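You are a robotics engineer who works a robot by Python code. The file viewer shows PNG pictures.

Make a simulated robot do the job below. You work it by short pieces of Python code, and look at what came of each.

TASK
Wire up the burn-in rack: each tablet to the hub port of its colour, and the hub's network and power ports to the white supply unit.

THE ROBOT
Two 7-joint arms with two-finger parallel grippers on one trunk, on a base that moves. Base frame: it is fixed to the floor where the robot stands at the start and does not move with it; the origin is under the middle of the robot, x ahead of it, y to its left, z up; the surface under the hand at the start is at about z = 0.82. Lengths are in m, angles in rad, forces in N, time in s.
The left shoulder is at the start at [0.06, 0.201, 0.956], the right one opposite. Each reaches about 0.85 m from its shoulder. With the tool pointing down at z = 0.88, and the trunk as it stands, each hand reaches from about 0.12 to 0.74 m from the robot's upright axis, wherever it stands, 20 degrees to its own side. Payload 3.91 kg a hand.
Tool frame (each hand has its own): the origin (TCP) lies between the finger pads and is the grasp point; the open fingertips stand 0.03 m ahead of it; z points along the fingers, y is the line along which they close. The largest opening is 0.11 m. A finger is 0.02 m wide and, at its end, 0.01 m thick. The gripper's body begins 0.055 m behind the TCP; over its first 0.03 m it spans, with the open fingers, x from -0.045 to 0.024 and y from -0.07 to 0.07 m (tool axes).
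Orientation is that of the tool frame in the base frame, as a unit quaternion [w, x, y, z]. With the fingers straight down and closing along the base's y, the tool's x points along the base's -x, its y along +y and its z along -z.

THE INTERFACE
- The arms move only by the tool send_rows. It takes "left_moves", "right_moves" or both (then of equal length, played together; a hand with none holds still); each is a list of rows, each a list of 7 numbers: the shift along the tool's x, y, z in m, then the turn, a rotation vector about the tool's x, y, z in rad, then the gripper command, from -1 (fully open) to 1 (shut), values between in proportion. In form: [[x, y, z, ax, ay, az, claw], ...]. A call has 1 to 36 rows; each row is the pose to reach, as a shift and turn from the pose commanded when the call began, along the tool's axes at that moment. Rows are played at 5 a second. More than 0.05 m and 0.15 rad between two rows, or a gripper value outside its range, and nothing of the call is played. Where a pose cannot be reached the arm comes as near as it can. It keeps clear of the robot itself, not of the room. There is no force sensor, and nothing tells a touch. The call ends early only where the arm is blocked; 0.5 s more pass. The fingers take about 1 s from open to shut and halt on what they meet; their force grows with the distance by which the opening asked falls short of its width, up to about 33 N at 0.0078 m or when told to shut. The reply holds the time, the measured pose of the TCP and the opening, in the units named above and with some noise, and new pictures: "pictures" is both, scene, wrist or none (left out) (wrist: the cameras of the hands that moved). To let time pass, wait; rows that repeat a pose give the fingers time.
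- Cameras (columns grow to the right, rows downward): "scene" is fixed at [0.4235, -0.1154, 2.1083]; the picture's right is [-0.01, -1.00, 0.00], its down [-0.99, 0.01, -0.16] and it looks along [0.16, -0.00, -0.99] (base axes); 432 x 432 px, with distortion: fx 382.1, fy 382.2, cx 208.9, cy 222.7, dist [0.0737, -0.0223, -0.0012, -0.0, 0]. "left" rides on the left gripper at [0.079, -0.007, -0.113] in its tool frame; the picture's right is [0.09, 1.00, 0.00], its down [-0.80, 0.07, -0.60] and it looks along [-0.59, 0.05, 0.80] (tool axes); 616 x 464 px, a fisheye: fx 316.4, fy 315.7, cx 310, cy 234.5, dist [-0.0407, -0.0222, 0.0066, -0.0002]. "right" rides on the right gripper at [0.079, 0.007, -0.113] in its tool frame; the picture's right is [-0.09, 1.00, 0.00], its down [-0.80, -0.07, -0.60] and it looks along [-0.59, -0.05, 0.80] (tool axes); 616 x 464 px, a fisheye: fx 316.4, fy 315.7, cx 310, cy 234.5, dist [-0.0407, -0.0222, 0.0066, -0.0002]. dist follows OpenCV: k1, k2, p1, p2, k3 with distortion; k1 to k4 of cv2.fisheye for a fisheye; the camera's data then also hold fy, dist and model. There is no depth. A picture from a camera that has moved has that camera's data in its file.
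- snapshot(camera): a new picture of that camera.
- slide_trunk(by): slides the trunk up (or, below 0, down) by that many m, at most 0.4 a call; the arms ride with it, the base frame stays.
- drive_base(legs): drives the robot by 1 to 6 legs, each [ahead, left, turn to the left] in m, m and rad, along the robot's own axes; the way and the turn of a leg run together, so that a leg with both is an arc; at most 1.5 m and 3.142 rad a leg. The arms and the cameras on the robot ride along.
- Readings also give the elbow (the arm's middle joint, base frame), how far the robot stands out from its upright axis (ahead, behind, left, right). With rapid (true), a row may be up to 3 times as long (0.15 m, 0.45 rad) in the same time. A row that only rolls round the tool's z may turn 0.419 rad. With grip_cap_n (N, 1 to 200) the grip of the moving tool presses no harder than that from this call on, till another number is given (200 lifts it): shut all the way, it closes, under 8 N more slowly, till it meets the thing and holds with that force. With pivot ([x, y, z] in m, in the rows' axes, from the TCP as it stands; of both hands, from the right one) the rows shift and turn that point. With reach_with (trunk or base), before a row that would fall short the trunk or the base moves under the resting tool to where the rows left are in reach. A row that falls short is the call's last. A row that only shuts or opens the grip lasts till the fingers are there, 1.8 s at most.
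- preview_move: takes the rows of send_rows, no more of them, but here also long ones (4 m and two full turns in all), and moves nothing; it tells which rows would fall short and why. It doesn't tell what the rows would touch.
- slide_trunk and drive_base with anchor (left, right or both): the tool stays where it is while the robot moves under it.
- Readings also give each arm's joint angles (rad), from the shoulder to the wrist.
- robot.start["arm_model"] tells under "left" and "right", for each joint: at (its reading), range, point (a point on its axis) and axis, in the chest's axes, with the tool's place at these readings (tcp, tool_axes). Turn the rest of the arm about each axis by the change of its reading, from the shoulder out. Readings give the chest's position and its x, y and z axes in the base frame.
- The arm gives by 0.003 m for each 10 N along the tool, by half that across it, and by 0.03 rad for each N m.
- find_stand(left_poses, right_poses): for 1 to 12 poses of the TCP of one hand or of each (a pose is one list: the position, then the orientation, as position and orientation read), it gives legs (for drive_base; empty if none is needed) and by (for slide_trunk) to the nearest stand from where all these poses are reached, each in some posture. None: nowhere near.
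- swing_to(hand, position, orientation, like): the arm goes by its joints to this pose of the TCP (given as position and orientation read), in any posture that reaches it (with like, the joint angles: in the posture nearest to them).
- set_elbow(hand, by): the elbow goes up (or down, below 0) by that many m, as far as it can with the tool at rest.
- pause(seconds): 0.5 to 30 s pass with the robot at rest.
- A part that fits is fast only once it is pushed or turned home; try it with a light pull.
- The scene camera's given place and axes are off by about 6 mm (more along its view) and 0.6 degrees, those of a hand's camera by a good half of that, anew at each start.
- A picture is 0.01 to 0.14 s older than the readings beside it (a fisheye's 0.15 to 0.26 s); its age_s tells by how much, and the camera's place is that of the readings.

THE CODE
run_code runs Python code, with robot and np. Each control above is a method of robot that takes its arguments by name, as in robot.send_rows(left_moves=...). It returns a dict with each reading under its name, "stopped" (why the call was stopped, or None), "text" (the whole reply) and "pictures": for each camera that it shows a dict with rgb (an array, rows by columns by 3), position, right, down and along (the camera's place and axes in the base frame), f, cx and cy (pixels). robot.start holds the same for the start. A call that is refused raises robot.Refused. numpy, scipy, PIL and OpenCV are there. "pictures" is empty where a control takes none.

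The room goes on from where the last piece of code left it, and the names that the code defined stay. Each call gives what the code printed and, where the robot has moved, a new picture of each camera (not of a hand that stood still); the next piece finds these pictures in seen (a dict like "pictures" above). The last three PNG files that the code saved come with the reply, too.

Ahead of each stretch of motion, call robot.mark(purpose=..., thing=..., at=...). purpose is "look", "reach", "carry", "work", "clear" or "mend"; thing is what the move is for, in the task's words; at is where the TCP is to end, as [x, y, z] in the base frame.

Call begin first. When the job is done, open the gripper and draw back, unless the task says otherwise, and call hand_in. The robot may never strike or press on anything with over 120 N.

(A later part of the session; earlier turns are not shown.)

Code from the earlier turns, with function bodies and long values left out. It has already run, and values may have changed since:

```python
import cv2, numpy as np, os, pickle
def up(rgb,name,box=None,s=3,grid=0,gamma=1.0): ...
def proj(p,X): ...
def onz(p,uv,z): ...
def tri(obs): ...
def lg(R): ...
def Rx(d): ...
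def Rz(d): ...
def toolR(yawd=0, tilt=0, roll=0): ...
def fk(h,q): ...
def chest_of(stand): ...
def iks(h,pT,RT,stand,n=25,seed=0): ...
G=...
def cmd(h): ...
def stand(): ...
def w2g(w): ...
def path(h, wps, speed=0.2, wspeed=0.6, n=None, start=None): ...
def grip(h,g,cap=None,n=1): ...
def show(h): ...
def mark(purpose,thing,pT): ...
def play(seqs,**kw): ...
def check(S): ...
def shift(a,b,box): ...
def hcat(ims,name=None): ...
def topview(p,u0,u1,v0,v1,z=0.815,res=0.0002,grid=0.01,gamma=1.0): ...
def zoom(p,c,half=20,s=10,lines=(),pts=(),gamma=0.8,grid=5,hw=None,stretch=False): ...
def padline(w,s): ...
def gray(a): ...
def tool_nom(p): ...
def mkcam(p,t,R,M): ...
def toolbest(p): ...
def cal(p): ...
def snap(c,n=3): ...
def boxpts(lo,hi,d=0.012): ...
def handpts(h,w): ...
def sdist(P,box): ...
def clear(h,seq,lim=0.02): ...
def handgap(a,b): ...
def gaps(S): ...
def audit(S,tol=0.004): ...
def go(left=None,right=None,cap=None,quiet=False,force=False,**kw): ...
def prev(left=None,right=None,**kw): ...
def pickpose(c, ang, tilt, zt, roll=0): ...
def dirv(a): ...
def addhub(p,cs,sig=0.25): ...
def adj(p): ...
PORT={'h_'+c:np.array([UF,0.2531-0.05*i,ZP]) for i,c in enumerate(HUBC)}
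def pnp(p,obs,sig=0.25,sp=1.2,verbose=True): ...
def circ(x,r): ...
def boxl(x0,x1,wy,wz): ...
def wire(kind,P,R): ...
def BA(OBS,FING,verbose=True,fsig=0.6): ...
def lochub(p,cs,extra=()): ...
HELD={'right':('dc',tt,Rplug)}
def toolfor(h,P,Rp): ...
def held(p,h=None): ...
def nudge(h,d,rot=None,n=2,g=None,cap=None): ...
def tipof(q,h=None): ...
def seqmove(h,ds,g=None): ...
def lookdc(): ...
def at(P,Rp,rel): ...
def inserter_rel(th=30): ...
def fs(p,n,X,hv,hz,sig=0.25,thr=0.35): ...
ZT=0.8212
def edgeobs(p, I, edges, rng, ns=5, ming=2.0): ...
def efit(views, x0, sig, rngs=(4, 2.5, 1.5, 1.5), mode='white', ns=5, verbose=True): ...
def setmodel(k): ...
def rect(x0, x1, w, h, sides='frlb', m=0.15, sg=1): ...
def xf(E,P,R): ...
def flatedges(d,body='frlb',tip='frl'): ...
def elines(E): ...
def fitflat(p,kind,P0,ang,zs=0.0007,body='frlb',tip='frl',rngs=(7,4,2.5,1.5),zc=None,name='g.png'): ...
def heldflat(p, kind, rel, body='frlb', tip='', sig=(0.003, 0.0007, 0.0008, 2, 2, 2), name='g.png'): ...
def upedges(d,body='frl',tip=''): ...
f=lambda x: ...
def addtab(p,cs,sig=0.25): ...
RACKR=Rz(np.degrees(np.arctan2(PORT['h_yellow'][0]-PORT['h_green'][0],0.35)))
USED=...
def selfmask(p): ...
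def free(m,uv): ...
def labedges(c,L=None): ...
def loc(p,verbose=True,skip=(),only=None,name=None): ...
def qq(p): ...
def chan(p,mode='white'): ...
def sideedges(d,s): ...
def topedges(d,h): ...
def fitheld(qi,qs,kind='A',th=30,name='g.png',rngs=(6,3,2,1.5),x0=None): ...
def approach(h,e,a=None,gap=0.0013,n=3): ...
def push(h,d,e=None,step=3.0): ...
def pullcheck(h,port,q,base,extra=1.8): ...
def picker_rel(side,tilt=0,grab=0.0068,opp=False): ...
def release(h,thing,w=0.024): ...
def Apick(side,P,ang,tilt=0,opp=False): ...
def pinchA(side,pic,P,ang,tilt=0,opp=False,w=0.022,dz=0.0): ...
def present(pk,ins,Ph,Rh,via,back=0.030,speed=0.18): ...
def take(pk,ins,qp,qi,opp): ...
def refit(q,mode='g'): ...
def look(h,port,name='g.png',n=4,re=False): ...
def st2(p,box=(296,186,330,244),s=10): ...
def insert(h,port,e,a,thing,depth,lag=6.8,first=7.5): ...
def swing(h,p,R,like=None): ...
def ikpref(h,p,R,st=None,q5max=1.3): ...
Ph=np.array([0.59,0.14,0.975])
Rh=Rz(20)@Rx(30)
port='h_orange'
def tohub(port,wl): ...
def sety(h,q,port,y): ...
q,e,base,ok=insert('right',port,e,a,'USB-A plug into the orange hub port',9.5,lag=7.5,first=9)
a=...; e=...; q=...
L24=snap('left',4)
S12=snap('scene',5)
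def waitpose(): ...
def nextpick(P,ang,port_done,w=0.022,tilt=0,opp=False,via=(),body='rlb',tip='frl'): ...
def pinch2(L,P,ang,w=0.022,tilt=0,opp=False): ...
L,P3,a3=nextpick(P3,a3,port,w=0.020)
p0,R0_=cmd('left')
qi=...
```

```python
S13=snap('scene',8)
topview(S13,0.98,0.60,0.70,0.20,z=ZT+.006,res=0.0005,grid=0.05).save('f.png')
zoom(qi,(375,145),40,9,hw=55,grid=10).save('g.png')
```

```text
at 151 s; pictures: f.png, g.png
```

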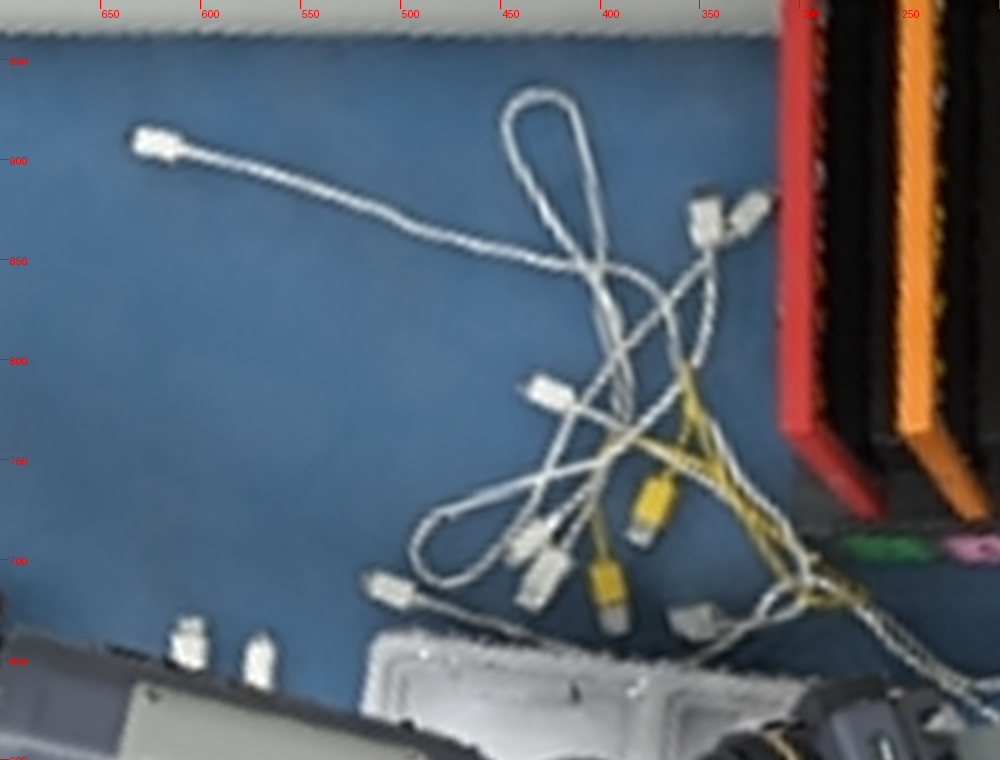

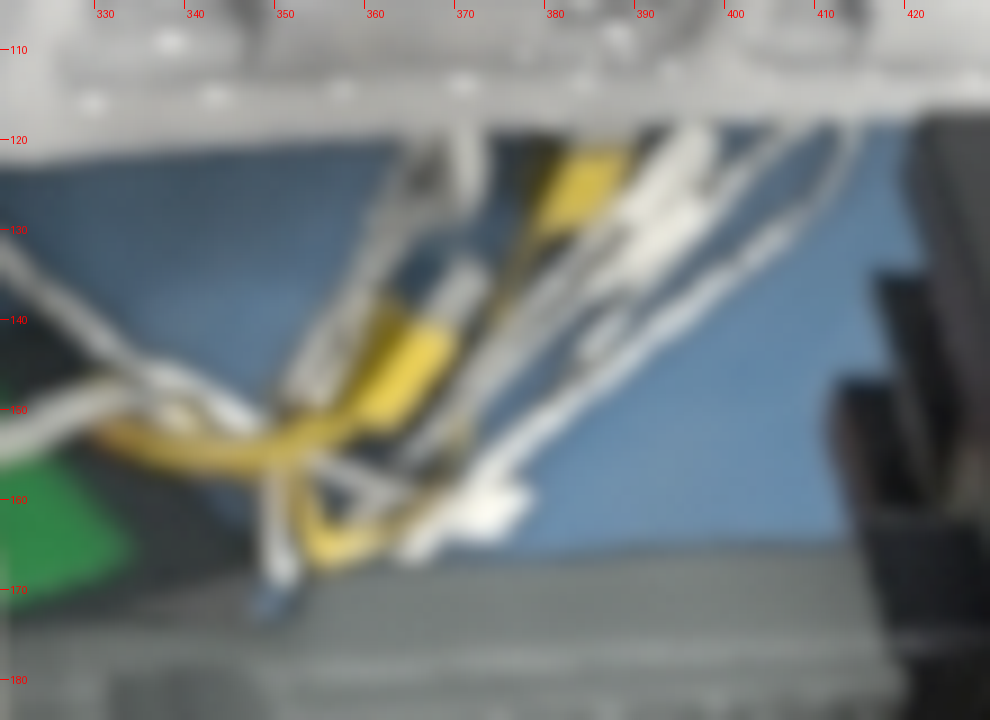

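```python
Rhi=Rz(20)@Rx(15)
def tipw(h,P,Rp,g=None):
    p,R=toolfor(h,P,Rp); return (p,R,g)
pb,Rb_=at(Ph,Rh,inserter_rel())
far_r=(np.array([0.43,-0.27,1.03]),toolR(-15,35,15),w2g(0.022))
wl=[tipw('left',(0.64,0.25,1.08),Rh),tipw('left',(0.71,0.36,1.26),Rhi),tipw('left',(0.73,0.40,1.42),Rhi)]
wr=[(cmd('right')[0]-0.05*Rb_[:,2]+[0,-0.03,0],Rb_),far_r]
mark('mend','white cable caught in the pile, lifting it free',wl[-1][0])
go(left=wl,right=wr,speed=0.18)
S14=snap('scene',4); R21=snap('right',3)
topview(S14,0.98,0.55,0.70,0.10,z=ZT+.006,res=0.0007,grid=0.05).save('f.png')
```

```text
clear:  hands 35.2 mm at 0
left t=155.5 p [0.7247 0.4291 1.4256] err mm [ 0.7  3.8 -1.1] deg [-0.15 -0.26  0.09] w 0.0106 elb [0.36 0.68 1.4 ] q [1.82 0.22 1.64 1.21 0.56 1.13 0.44]
right t=155.5 p [ 0.4303 -0.2689  1.0294] err mm [ 0.3  1.1 -0.6] deg [ 0.05 -0.06  0.07] w 0.0210 elb [ 0.09 -0.09  1.32] q [ 0.63  0.67  0.33  1.27  0.1   0.79 -0.79]
at 156 s; pictures: scene, right, left, f.png
```

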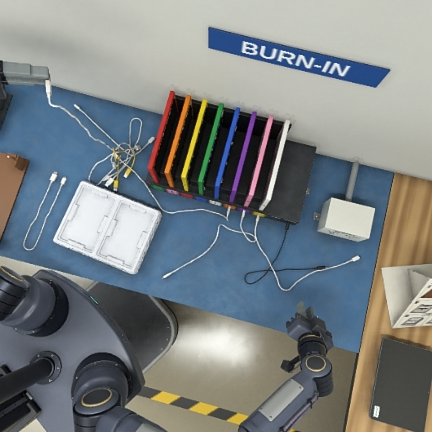

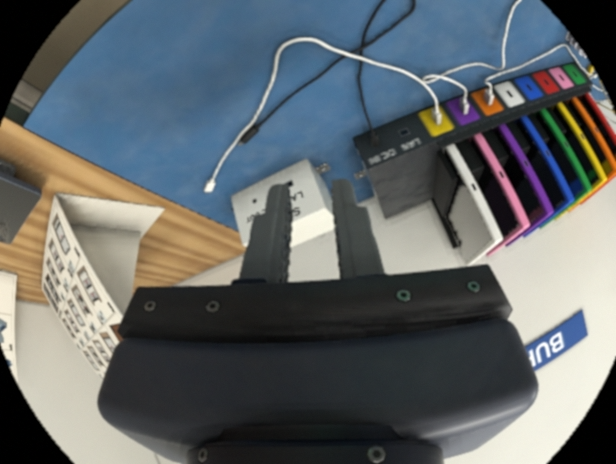

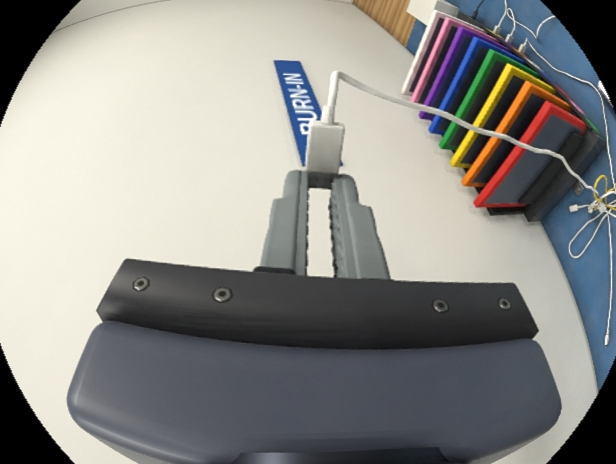

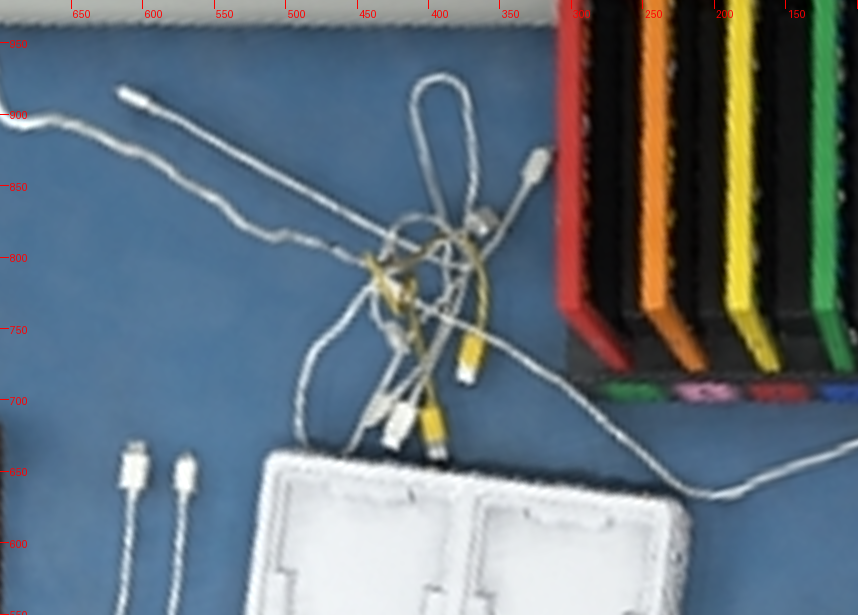

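```python
La=snap('left',4)
go(left=[tipw('left',(0.72,0.42,1.54),Rz(20)@Rx(0))],speed=0.15)
Lb=snap('left',4); S15=snap('scene',4)
hcat([zoom(La,(580,200),45,6,hw=36,grid=10),zoom(S15,(110,150),45,6,hw=50,grid=10)],'f.png')
```

```text
left t=157.3 p [0.7133 0.4487 1.5411] err mm [-0.4  2.5  1.3] deg [-0.03  0.31 -0.08] w 0.0106 elb [0.37 0.68 1.4 ] q [1.72 0.24 1.65 0.96 0.65 1.15 0.56]
at 159 s; pictures: scene, left, f.png
```

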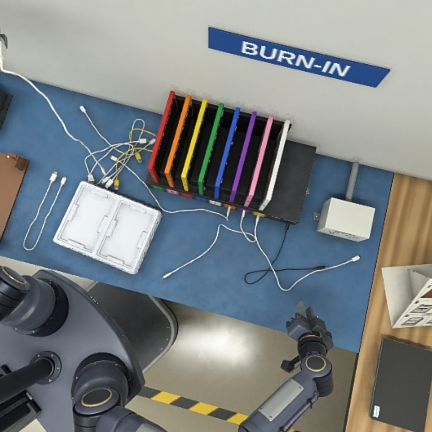

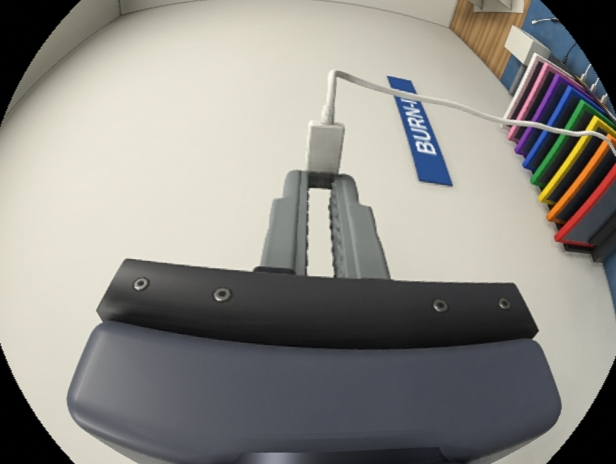

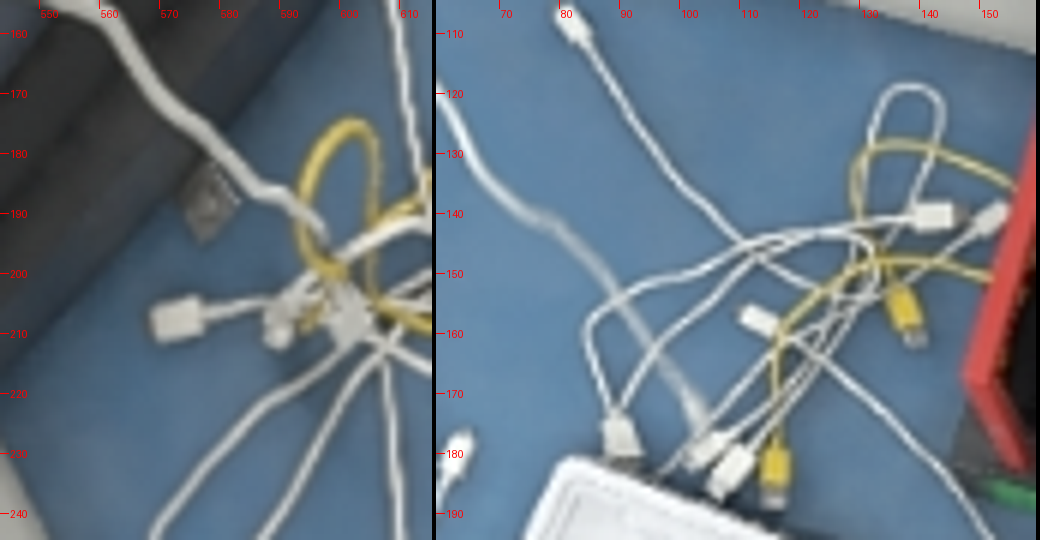

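```python
Rfr=Rz(15)@Rx(20)
wl=[tipw('left',(0.56,0.16,1.48),Rz(18)@Rx(12)),tipw('left',(0.485,-0.10,1.41),Rfr)]
mark('carry','white cable, laying its USB-C end on the free bench front',wl[-1][0])
go(left=wl,speed=0.2)
S16=snap('scene',3); R22=snap('right',3); La=snap('left',3)
topview(S16,0.72,0.30,0.30,-0.30,z=ZT+.03,res=0.0008,grid=0.05).save('f.png')
```

```text
left t=163.8 p [ 0.4805 -0.0745  1.4194] err mm [-0.9  0.4  0.5] deg [-0.22 -0.16  0.08] w 0.0106 elb [0.27 0.38 1.42] q [ 1.88 -0.75  2.19  1.01  0.74  0.63  1.09]
at 166 s; pictures: scene, left, f.png
```

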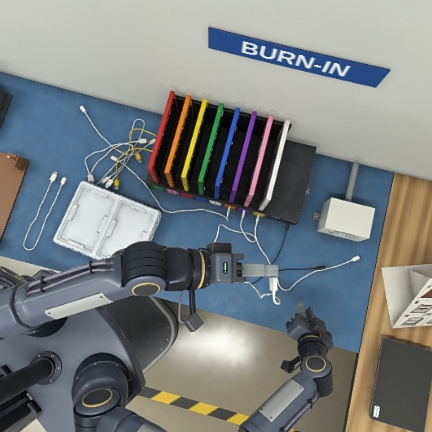

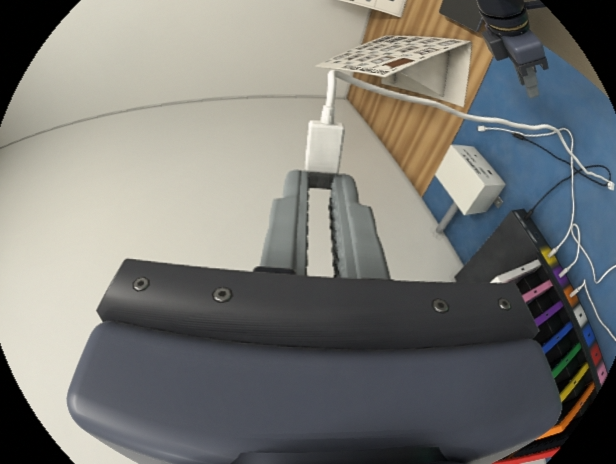

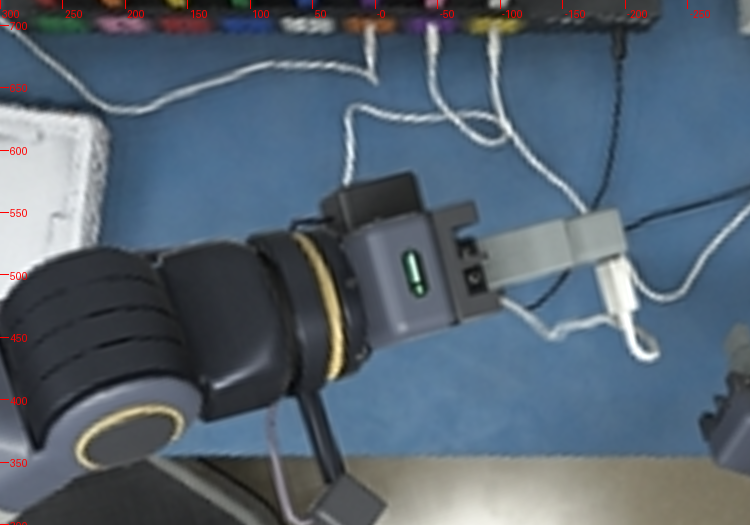

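```python
Xc=onz(La,(610,186),0.875)[0]; print(Xc, proj(R22,Xc))
d=np.array([0.425,-0.11,0])-Xc; d[2]=0; d=np.clip(d,-0.06,0.06)
t0=np.array([0.485,-0.10,1.41])
go(left=[tipw('left',t0+d+[0,0,-0.045],Rfr),tipw('left',t0+d+[0.025,0.035,-0.13],Rfr),tipw('left',(0.555,0.045,1.12),Rh),tipw('left',Ph,Rh)],right=[waitpose()],speed=0.17) if False else None
qp,qi=present('left','right',Ph,Rh,[tipw('left',t0+d+[0,0,-0.045],Rfr),tipw('left',t0+d+[0.03,0.05,-0.13],Rfr),tipw('left',(0.56,0.08,1.10),Rh)],speed=0.17) if prev(left=[tipw('left',t0+d+[0,0,-0.045],Rfr),tipw('left',t0+d+[0.03,0.05,-0.13],Rfr),tipw('left',(0.56,0.08,1.10),Rh),tipw('left',Ph,Rh)],right=[(pb-0.08*Rb_[:,2],Rb_),(pb-0.03*Rb_[:,2],Rb_)],speed=0.17) and False else (None,None)
```

```text
[ 0.4838 -0.0884  0.875 ] [[454.6363  17.2015]]
19 rows: every row is in reach  hands 22.1 mm at 18
at 168 s; pictures: scene
```

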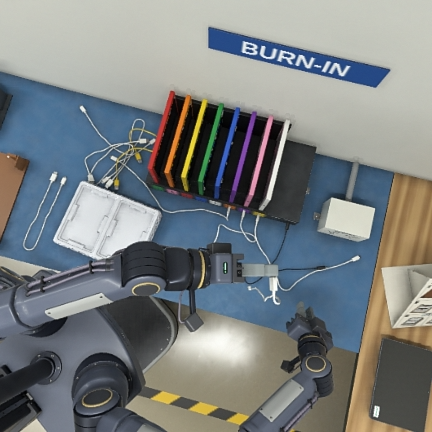

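```python
def golate(early,we,late,wl_,speed=0.18,lspeed=0.2):
    a=path(early,we,speed=speed); b=path(late,wl_,speed=lspeed); n=max(0,len(a)+2-len(b))
    S={early:a,late:[(*cmd(late),G.grip[late])]*n+b}
    ok,t=check(S); ok2,t2=audit(S); print(t2)
    if not(ok and ok2): print(t); raise RuntimeError('preview failed')
    play(S); show(early); show(late)
def present(pk,ins,Ph,Rh,via,back=0.030,speed=0.18):
    pa,Ra_=toolfor(pk,Ph,Rh); pb,Rb_=at(Ph,Rh,inserter_rel())
    mark('carry','USB-A plug, to hand it to the %s hand upright'%ins,pa)
    golate(pk,via+[(pa,Ra_)],ins,[(pb-0.08*Rb_[:,2],Rb_),(pb-back*Rb_[:,2],Rb_,w2g(0.02))],speed)
    qp=loc(snap(pk,4)); qi=loc(snap(ins,4)); Pw,Rw=tipof(qp)
    hcat([zoom(qp,proj(qp,Pw-0.02*Rw[:,0])[0],45,4,hw=45,lines=held(qp),grid=20),zoom(qi,proj(qi,Pw-0.02*Rw[:,0])[0],45,4,hw=35,lines=wire('A',Pw,Rw),grid=20)],'g.png')
    return qp,qi
qp,qi=present('left','right',Ph,Rh,[tipw('left',t0+d+[0,0,-0.045],Rfr),tipw('left',t0+d+[0.03,0.05,-0.13],Rfr),tipw('left',(0.56,0.08,1.10),Rh)],speed=0.15)
```

```text
hands 22.1 mm at 22
left t=174.2 p [0.5846 0.1647 0.987 ] err mm [-0.3  1.8 -1.1] deg [-0.26 -0.27  0.27] w 0.0106 elb [0.34 0.26 1.33] q [ 2.23 -1.13  2.02  2.17  2.38  1.18 -0.82]
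right t=174.2 p [0.5496 0.0997 1.0142] err mm [ 0.2 -1.6  0.3] deg [-0.03 -0.09 -0.02] w 0.0210 elb [ 0.21 -0.05  1.32] q [ 0.13  0.83  0.46  1.54  0.05  0.79 -0.62]
loc 98 left tool-cmd [-1.35  2.97 -0.6 ] [-0.08 -0.12  0.18] {'t_blue': 0.0, 't_purple': 0.2, 't_pink': 0.1, 't_white': 0.5} edges 27 med 0.05
loc 99 right tool-cmd [ 0.37 -0.96  0.54] [-0.1  -0.11 -0.09] {'h_pink': 0.1, 'h_red': 0.1, 'h_blue': 0.1, 'h_white': 0.1, 'lanh': 0.1, 't_white': 0.1} edges 80 med 0.11
at 174 s; pictures: scene, right, left, g.png
```

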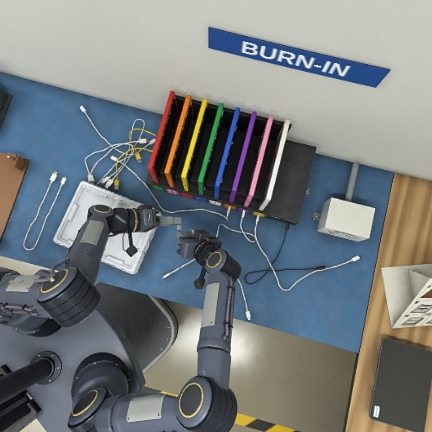

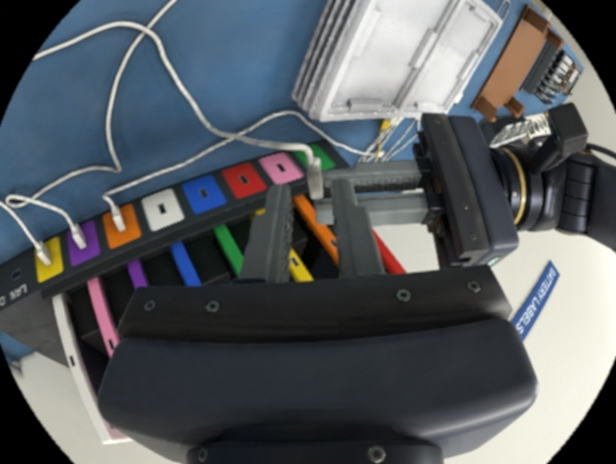

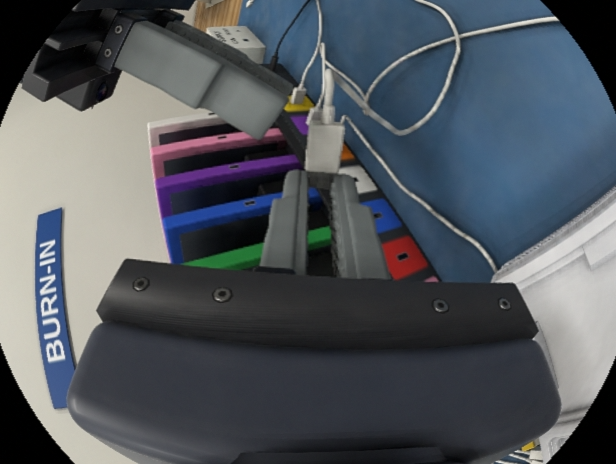

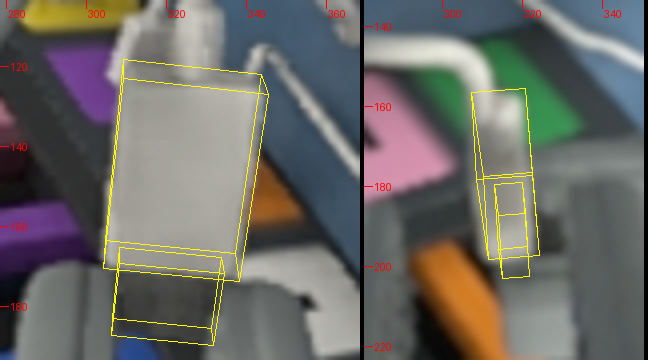

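```python
qs,qi=take('left','right',qp,qi,False)
S17=snap('scene',6); hcat([topview(S17,0.96,0.62,0.66,0.26,z=ZT+.006,res=0.0005,grid=0.05),topview(S17,0.60,0.32,0.0,-0.2,z=ZT+.006,res=0.0007,grid=0.05)],'f.png')
```

```text
right t=176.7 p [0.5573 0.1222 0.991 ] err mm [-0.2 -0.3  0.7] deg [-0.31 -0.02 -0.31] w 0.0072 elb [ 0.23 -0.04  1.31] q [ 0.09  0.88  0.44  1.56  0.04  0.72 -0.6 ]
loc 100 left tool-cmd [-0.52  1.34 -0.72] [-0.05 -0.13  0.07] {'h_white': 0.2, 't_purple': 0.1, 't_pink': 0.0, 't_white': 0.2} edges 27 med 0.11
loc 101 right tool-cmd [-1.1  -0.45  1.17] [-0.26 -0.11 -0.03] {'h_red': 0.1, 'h_blue': 0.3, 'h_white': 0.2, 't_white': 0.1} edges 77 med 0.11
fit [ 0.0023 -0.0005  0.      0.0567  0.9948  0.012 ] sd [0.0002 0.0001 0.0001 0.2048 0.2606 0.1997] n 23 edge res {'0.0': -0.27, '0.1': -0.07, '0.2': 0.13, '0.3': -0.28, '1.0': 0.34, '1.1': 0.68, '1.2': 0.09, '1.3': 0.18, '1.4': 1.16}
at 179 s; pictures: scene, right, left, g.png, f.png
```

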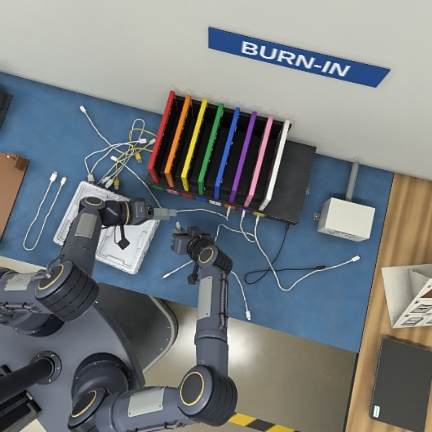

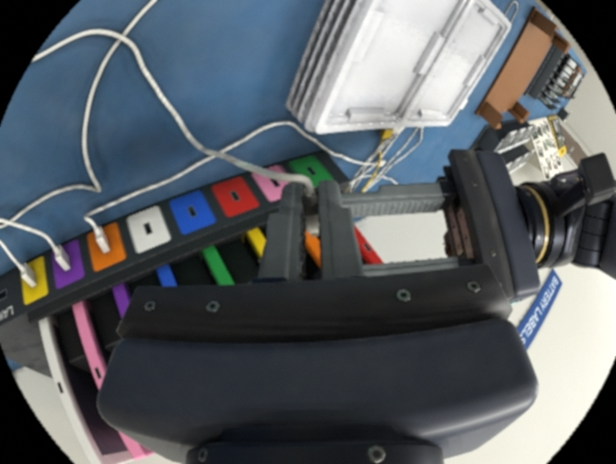

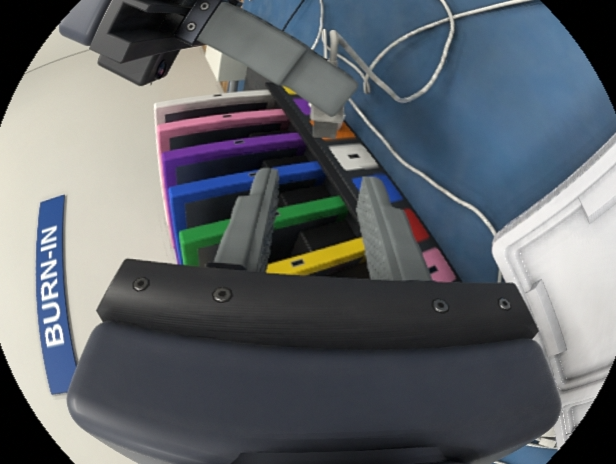

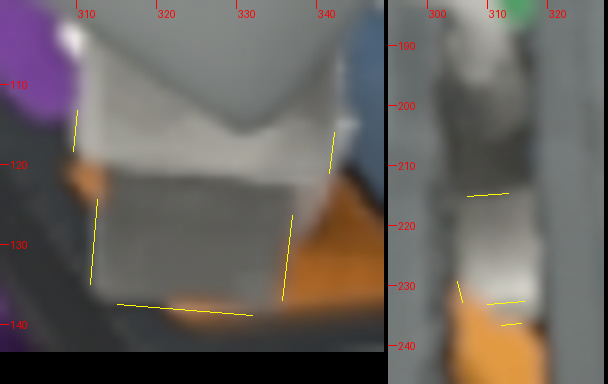

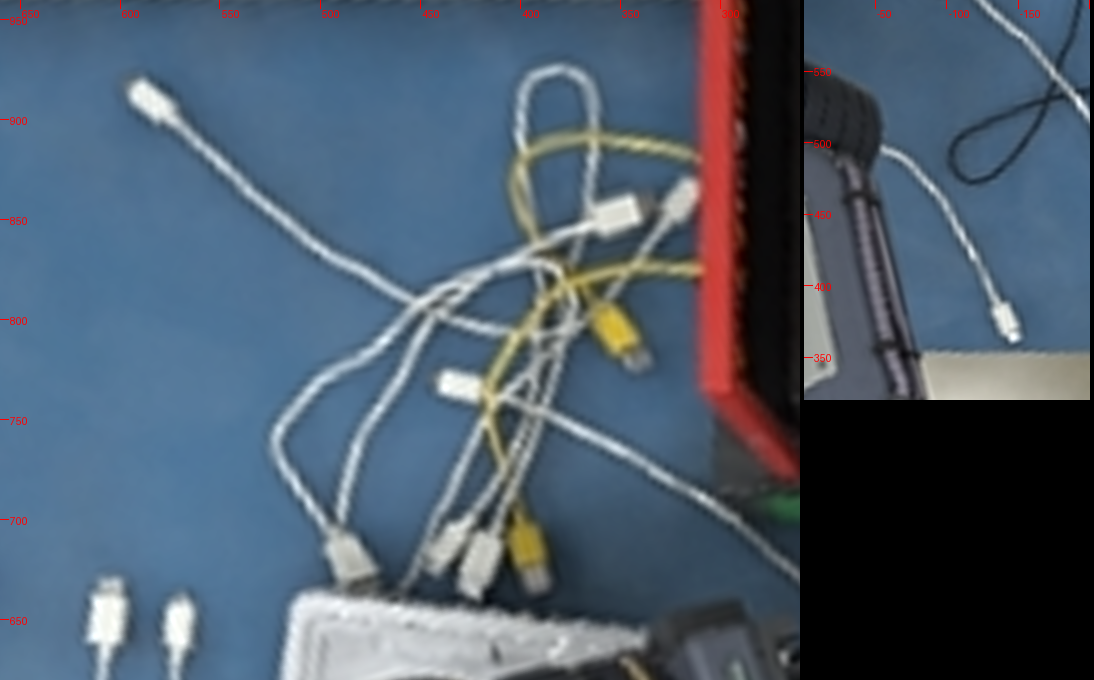

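```python
port='h_white'
wl=[(np.array([0.60,0.33,1.05]),toolR(10,0,-42))]
try: q,e,a=tohub(port,wl)
except RuntimeError as ex: print(ex); raise
e,a=sety('right',q,port,-0.0001)
q,e,base,ok=insert('right',port,e,a,'USB-A plug into the white hub port',9.5,lag=7.5,first=9)
if ok and e[0]>0.0088:
    q,e,a=pullcheck('right',port,q,base+0.4); USED.add(port)
```

```text
clear:  right {'finger-table': (np.float64(16.3), 8)} hands 39.3 mm at 0
9 rows: left hand would fall short: row 6, 7, 8, 9 (row 6: joint 1 at its end (1 is at the shoulder); short by 0.012 m and 0.017 rad; another posture of the arm reaches the last pose; with reach_with the robot looks for a place from which the rows are in reach)  right {'finger-table': (np.float64(16.3), 8)} hands 39.3 mm at 0
preview failed
Traceback (most recent call last):
  File "code91", line 4, in <module>
    try: q,e,a=tohub(port,wl)
               ~~~~~^^^^^^^^^
  File "code80", line 6, in tohub
    go(right=[(p1+[-0.045,0.0,0.045],Rz(4)@R1_),(p1,R1_)],left=wl,speed=0.17)
    ~~^^^^^^^^^^^^^^^^^^^^^^^^^^^^^^^^^^^^^^^^^^^^^^^^^^^^^^^^^^^^^^^^^^^^^^^
RuntimeError: preview failed
at 179 s; pictures: scene
```

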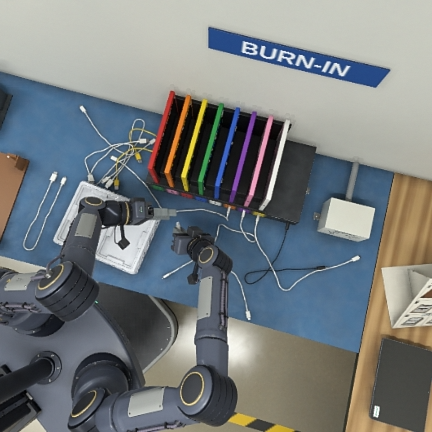

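```python
q,e,a=tohub(port,None)
e,a=sety('right',q,port,-0.0001)
q,e,base,ok=insert('right',port,e,a,'USB-A plug into the white hub port',9.5,lag=7.5,first=9)
if ok and e[0]>0.0088:
    q,e,a=pullcheck('right',port,q,base+0.4); USED.add(port)
```

```text
clear:  right {'finger-table': (np.float64(16.3), 8)} hands 34.2 mm at 0
right t=180.9 p [0.6567 0.055  0.8679] err mm [-0.7 -0.2 -0.5] deg [ 0.   -0.03  0.16] w 0.0068 elb [0.34 0.07 1.27] q [-0.36  1.18 -0.16  1.34 -0.13  0.21 -0.2 ]
  refit mm [-0.29  0.1 ] y now -0.83
  pic 103 tip-port mm [-4.27  0.16 -0.8 ] deg [-0.3   0.06 -0.06] tool-cmd [ 0.8  0.6 -0.7] slots 5 tilt [0.0016, -0.0017]
  pic 104 tip-port mm [-2.2   0.45  1.37] deg [-0.18  0.05 -0.03] tool-cmd [-0.1  1.   0.7] slots 5 tilt [0.0016, -0.0018]
  pic 105 tip-port mm [-0.73  0.52  0.33] deg [-0.16  0.07 -0.01] tool-cmd [0.5 1.5 1. ] slots 5 tilt [0.0016, -0.0018]
  pic 106 tip-port mm [ 4.21  0.03 -0.66] deg [-0.15  0.36 -0.01] tool-cmd [-4.2  1.5  0.6] slots 7 tilt [0.001, -0.0015]
  pic 107 tip-port mm [10.62  0.07 -0.71] deg [-0.1   0.61  0.08] tool-cmd [-5.8  1.4  0.7] slots 6 tilt [0.0004, -0.0011]
  pic 108 tip-port mm [10.62  0.02 -0.65] deg [-0.1   0.36  0.07] tool-cmd [2.6 1.4 0.6] slots 7 tilt [0.0021, -0.0019]
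at 185 s; pictures: scene, right, g.png
```

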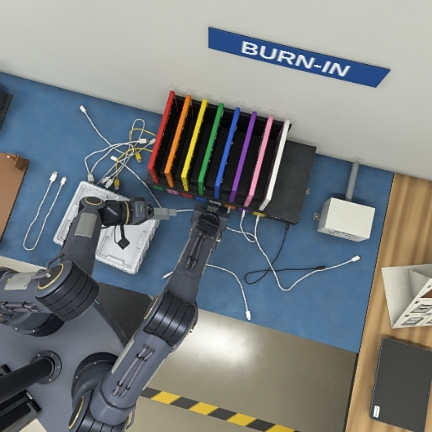

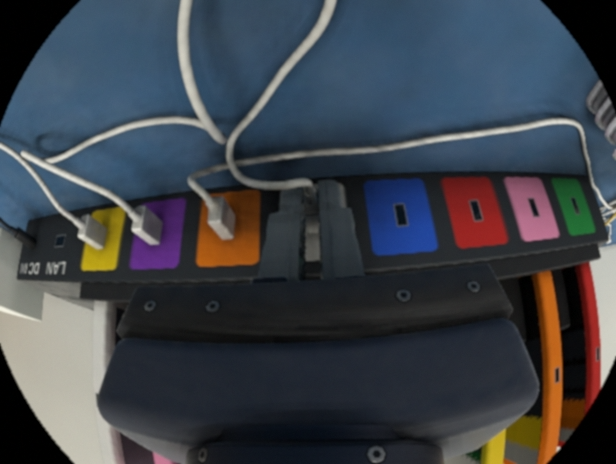

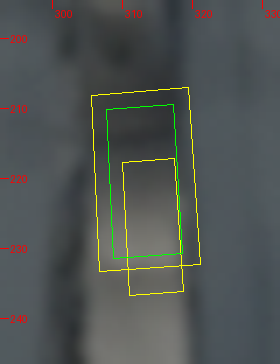

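```python
push('right',10.8,step=3.6); q,e,a=look('right',port,name=None)
seqmove('right',[(-4,0,0),(-8.2,0,0)]); q,e,a=look('right',port,name=None)
```

```text
pic 109 tip-port mm [10.57  0.01 -0.67] deg [-0.01  0.57  0.2 ] tool-cmd [-8.2  1.3  0.7] slots 6 tilt [-0.0001, -0.0008]
  pic 110 tip-port mm [10.65  0.   -0.69] deg [-0.02  0.28  0.15] tool-cmd [-0.   1.3  0.5] slots 6 tilt [0.0015, -0.0015]
at 187 s; pictures: scene
```

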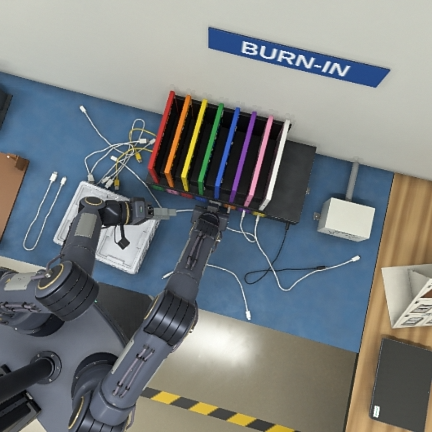

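```python
go(right=[release('right','USB-A plug in the white hub port'),(np.array([0.52,-0.08,1.0]),toolR(-5,32,8)),far_r],speed=0.22)
def jointpath(h,q1,n=25):
    q0=np.array(G.r[h+'_joint angles']); c,C=chest_of(stand()); out=[]; el=[]
    for s in np.linspace(0,1,n):
        p,R,P,A=fk(h,q0+(q1-q0)*s); out.append((C@p+c,C@R,G.grip[h])); el.append(C@P[3]+c)
    return out,np.array(el)
pL=np.array([0.70,0.45,1.06]); RL=toolR(-60,5)
for o in [x for x in iks('left',pL,RL,stand(),n=25) if abs(x[1][4])<1.3 and x[1][5]>0][:5]:
    seq,el=jointpath('left',o[1]); P=np.array([s[0] for s in seq])
    print(np.round(o[0],2),np.round(o[1],2),clear('left',seq,0.08),P.min(0),P.max(0),el[:,2].min())
```

```text
clear:  right {'finger-hub': (np.float64(10.4), 0), 'finger-tablets': (np.float64(18.0), 0)} hands 39.6 mm at 1
right t=191.6 p [ 0.43   -0.2681  1.0351] err mm [0.  1.9 5.1] deg [-0.16  0.16  0.  ] w 0.0228 elb [ 0.09 -0.09  1.32] q [ 0.61  0.66  0.3   1.28  0.12  0.79 -0.8 ]
1.01 [-0.13  0.36 -0.57  1.65 -0.08  1.   -0.85] {'body-tablets': (np.float64(77.5), 0)} [0.5542 0.1699 1.0006] [0.7    0.45   1.3111] 1.33776645365236
1.01 [-0.27  0.4  -0.76  1.65  0.03  1.   -0.93] {'body-tablets': (np.float64(77.5), 0)} [0.5581 0.1709 1.0006] [0.7    0.45   1.3267] 1.33776645365236
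1.01 [-0.15  0.36 -0.59  1.65 -0.06  1.   -0.86] {'body-tablets': (np.float64(77.5), 0)} [0.5545 0.17   1.0006] [0.7   0.45  1.313] 1.33776645365236
1.0 [-0.38  0.46 -0.94  1.65  0.15  1.   -1.03] {'body-tablets': (np.float64(77.5), 0)} [0.5632 0.1722 1.0006] [0.6999 0.45   1.3412] 1.33776645365236
1.0 [ 0.01  0.34 -0.39  1.65 -0.16  1.   -0.78] {'body-tablets': (np.float64(77.5), 0)} [0.5514 0.1694 1.0006] [0.7    0.45   1.2953] 1.33776645365236
at 192 s; pictures: scene, right
```

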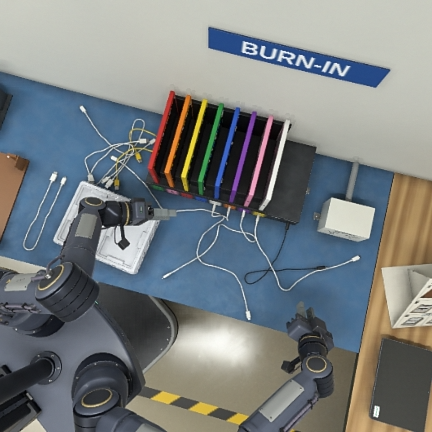

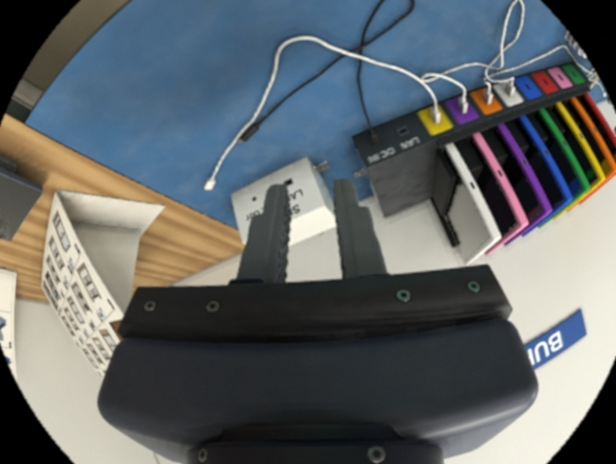

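```python
pL=np.array([0.78,0.44,1.03]); RL=toolR(-60,5)
o=[x for x in iks('left',pL,RL,stand(),n=25) if abs(x[1][4])<1.3 and x[1][5]>0]
o=min(o,key=lambda x:np.abs(x[1][2]+0.1)); seq,el=jointpath('left',o[1]); print(o[1],clear('left',seq,0.08))
mark('reach','USB-A plug of the next white cable',(0.855,0.335,0.85))
swing('left',pL,RL,o[1])
L25=snap('left',5)
up(L25['rgb'],'f.png',(130,0,500,290),3,grid=20)
```

```text
[ 0.2597  0.5681 -0.1429  1.3322 -0.2074  1.0678 -0.7792] {'body-tablets': (np.float64(77.5), 0)}
left t=196.2 p [0.7797 0.4409 1.0301] err mm [-0.3  0.9  0.1] deg [0.09 0.03 0.32] w 0.0398 elb [0.5  0.54 1.37] q [ 0.26  0.56 -0.14  1.34 -0.21  1.07 -0.77]
at 196 s; pictures: scene, left, f.png
```

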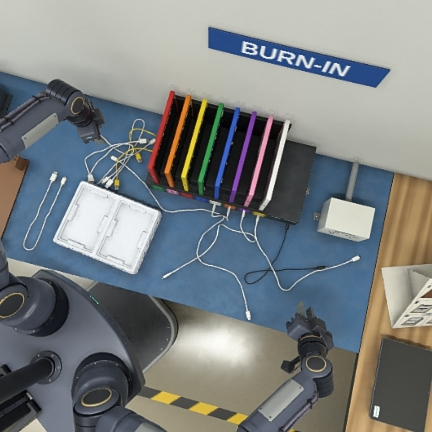

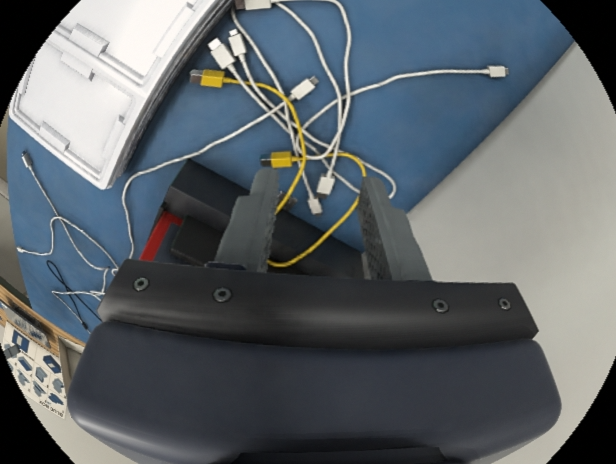

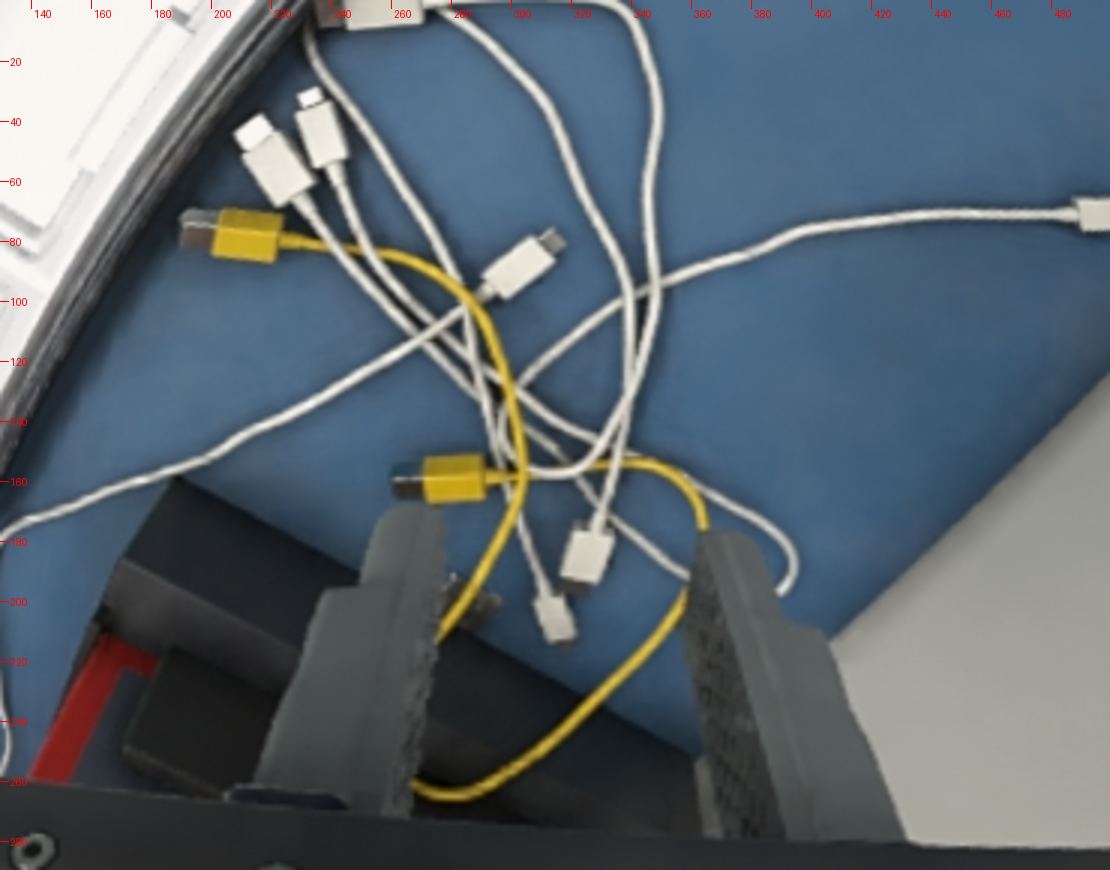

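```python
S18=snap('scene',6)
topview(L25,0.94,0.63,0.60,0.27,z=ZT+.007,res=0.0003,grid=0.02).save('f.png')
for n,a,b in [('A5 body',(325.3,185.5),(142.3,140.3)),('C5',(314.5,204.5),(152,141)),('Y1',(211.5,78),(116,182)),('Y2',(281,159),(137.3,155.3)),('A4',(222,56),(108.7,182.7)),('C2',(302,88),(113,157.5))]:
    print(n,tri([(L25,a),(S18,b)]))
```

```text
A5 body (array([0.8541, 0.3532, 0.8246]), [array([0.2, 0.2]), array([-0. ,  0.1])])
C5 (array([0.8617, 0.3211, 0.8205]), [array([0.3, 0.2]), array([-0. ,  0.1])])
Y1 (array([0.6851, 0.3969, 0.8325]), [array([1.2, 1.9]), array([-0.5,  0.5])])
Y2 (array([0.795 , 0.3541, 0.8277]), [array([1.6, 1.4]), array([-0.2,  0.6])])
A4 (array([0.6798, 0.4213, 0.8252]), [array([0.1, 0.2]), array([-0.1,  0. ])])
C2 (array([0.7675, 0.4333, 0.8243]), [array([1.1, 1.2]), array([-0.2,  0.4])])
at 196 s; pictures: f.png
```

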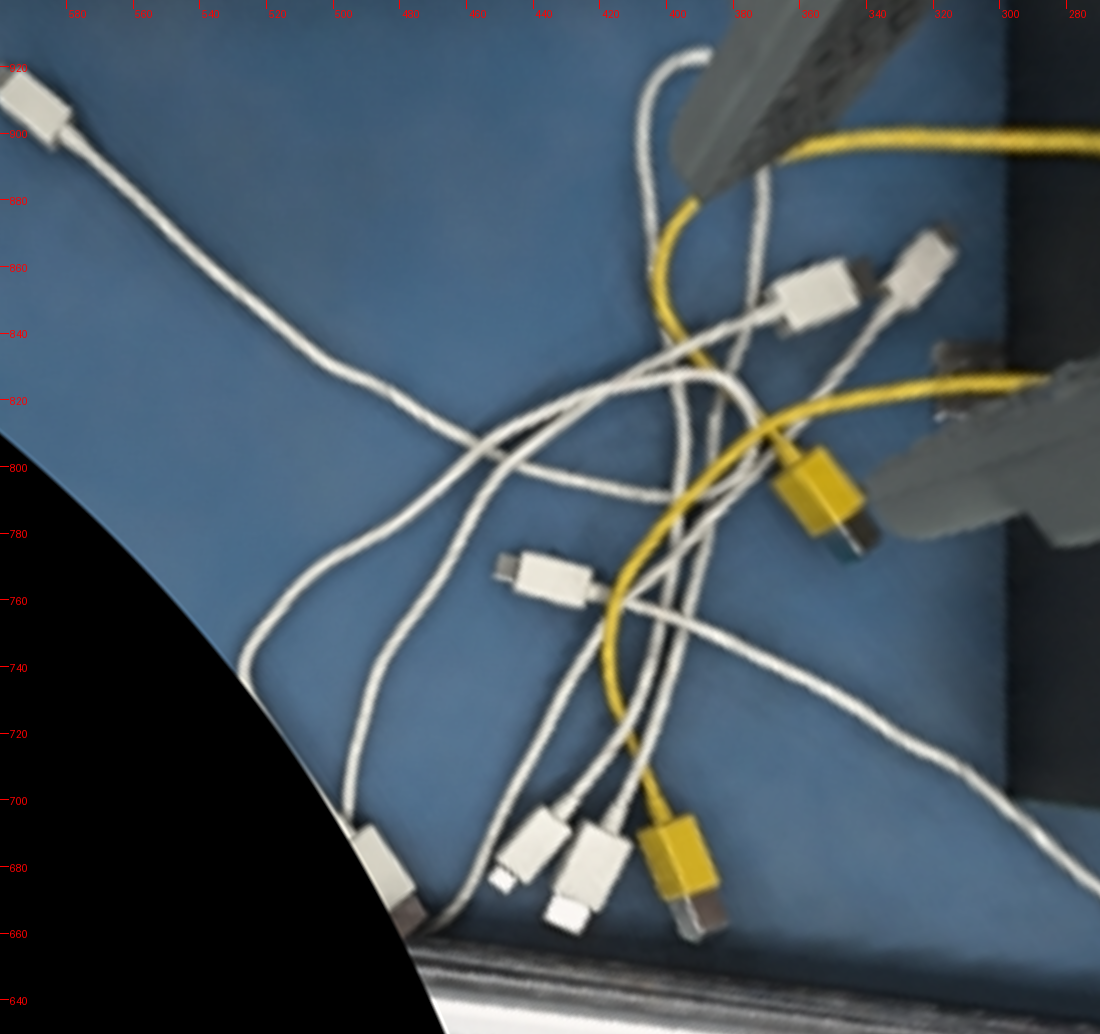

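```python
pg,Rg=pickpose((0.683,0.489),27,0,ZT+0.003); pre=pg+[0,0,0.04]
mark('mend','USB-A plug lying against the trays, to shift it to a free spot',pg)
go(left=[(pre+[0.02,-0.01,0.04],Rz(-15)@Rg),(pre,Rg,w2g(0.04))])
L26=snap('left',5)
hcat([zoom(L26,(315,190),70,5,hw=80,grid=20),topview(L26,0.74,0.64,0.56,0.42,z=ZT+.008,res=0.0002,grid=0.01)],'f.png')
```

```text
clear:  left {'finger-tray': (np.float64(4.2), 14)}
left t=199.6 p [0.683  0.4902 0.8929] err mm [ 0.   1.2 -1.3] deg [0.11 0.04 0.19] w 0.0398 elb [0.51 0.5  1.36] q [ 0.11  0.65 -0.52  1.8  -0.    0.58  0.54]
at 200 s; pictures: scene, left, f.png
```

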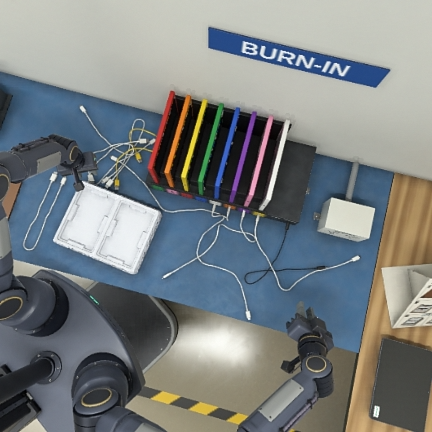

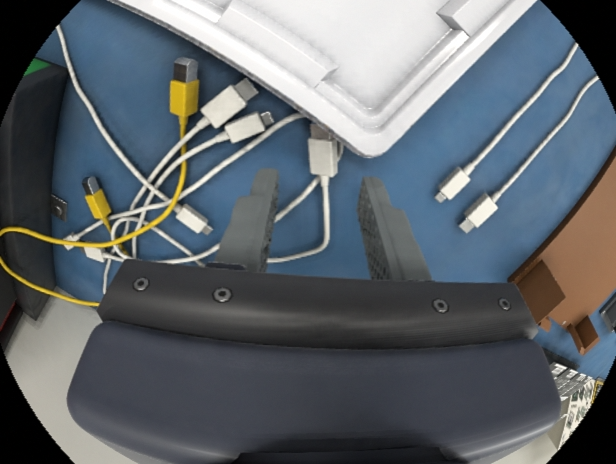

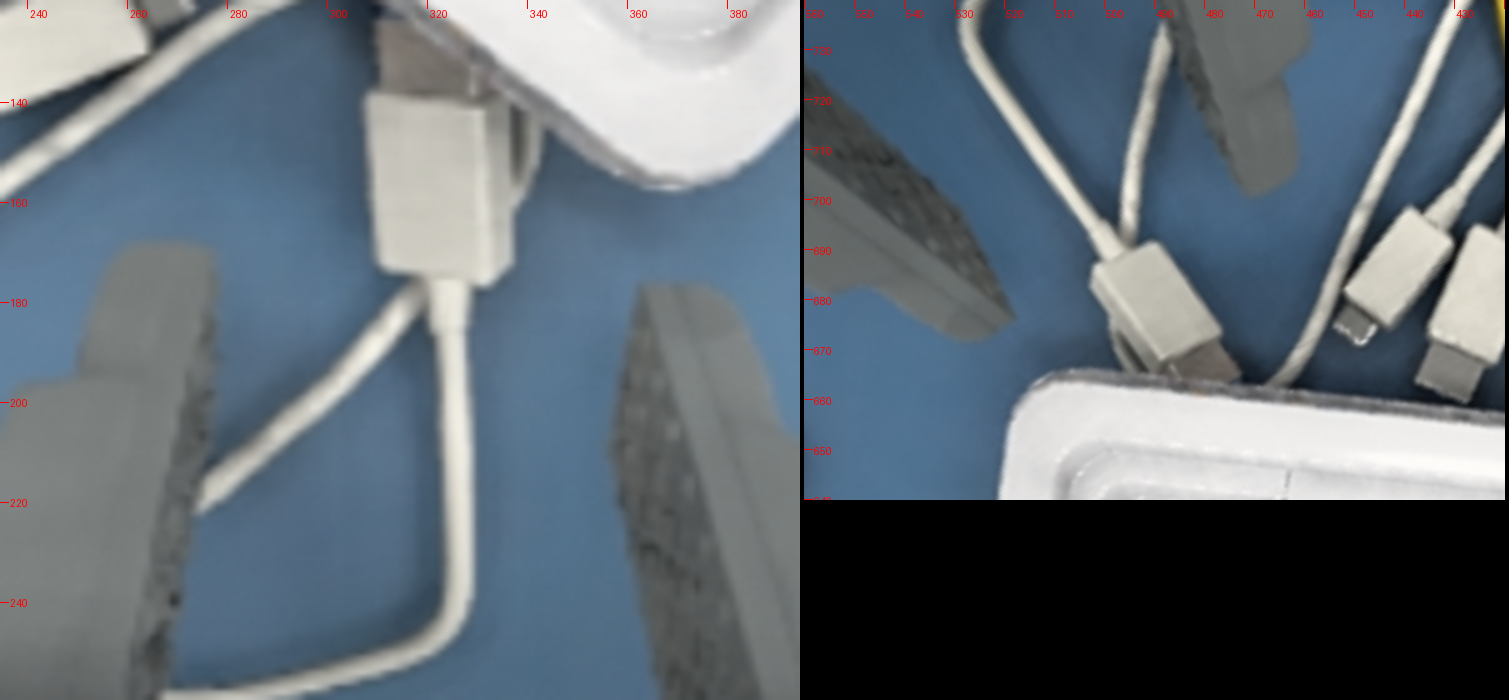

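```python
err=L26['T'][0]-L26['cmd'][0]
pg,Rg=pickpose((0.6885,0.4950),34,0,ZT+0.005); pc=pg-err
go(left=[(pc+[0,0,0.018],Rg,w2g(0.027)),(pc,Rg,w2g(0.025))],speed=0.06)
grip('left',1.0)
La=snap('left',3)
if 0.012<G.r['left_grip_width']<0.019:
    pd,Rd=pickpose((0.727,0.548),-30,0,ZT+0.003)
    go(left=[(pc+[0.008,0.005,0.015],Rg),((pc+pd)/2+[0.003,0.008,0.022],toolR(2,0)),(pd+[0,0,0.012],Rd),(pd,Rd)],speed=0.1)
    grip('left',w2g(0.024))
Lb=snap('left',4)
hcat([zoom(La,(318,185),55,5,hw=50,grid=20),zoom(Lb,(318,185),55,5,hw=50,grid=20)],'f.png')
```

```text
clear:  left {'finger-tray': (np.float64(0.2), 0), 'finger-table': (np.float64(5.6), 4)}
left t=201.0 p [0.689  0.4955 0.8566] err mm [ 0.6  0.7 -0.2] deg [-0.05  0.1   0.02] w 0.0257 elb [0.53 0.5  1.33] q [ 0.18  0.74 -0.5   1.76  0.06  0.52  0.58]
left t=201.8 p [0.6885 0.4955 0.8627] err mm [0.1 0.7 5.9] deg [-0.46 -0.09 -0.1 ] w 0.0086 elb [0.53 0.5  1.34] q [ 0.17  0.73 -0.5   1.76  0.06  0.53  0.58]
at 202 s; pictures: scene, left, f.png
```

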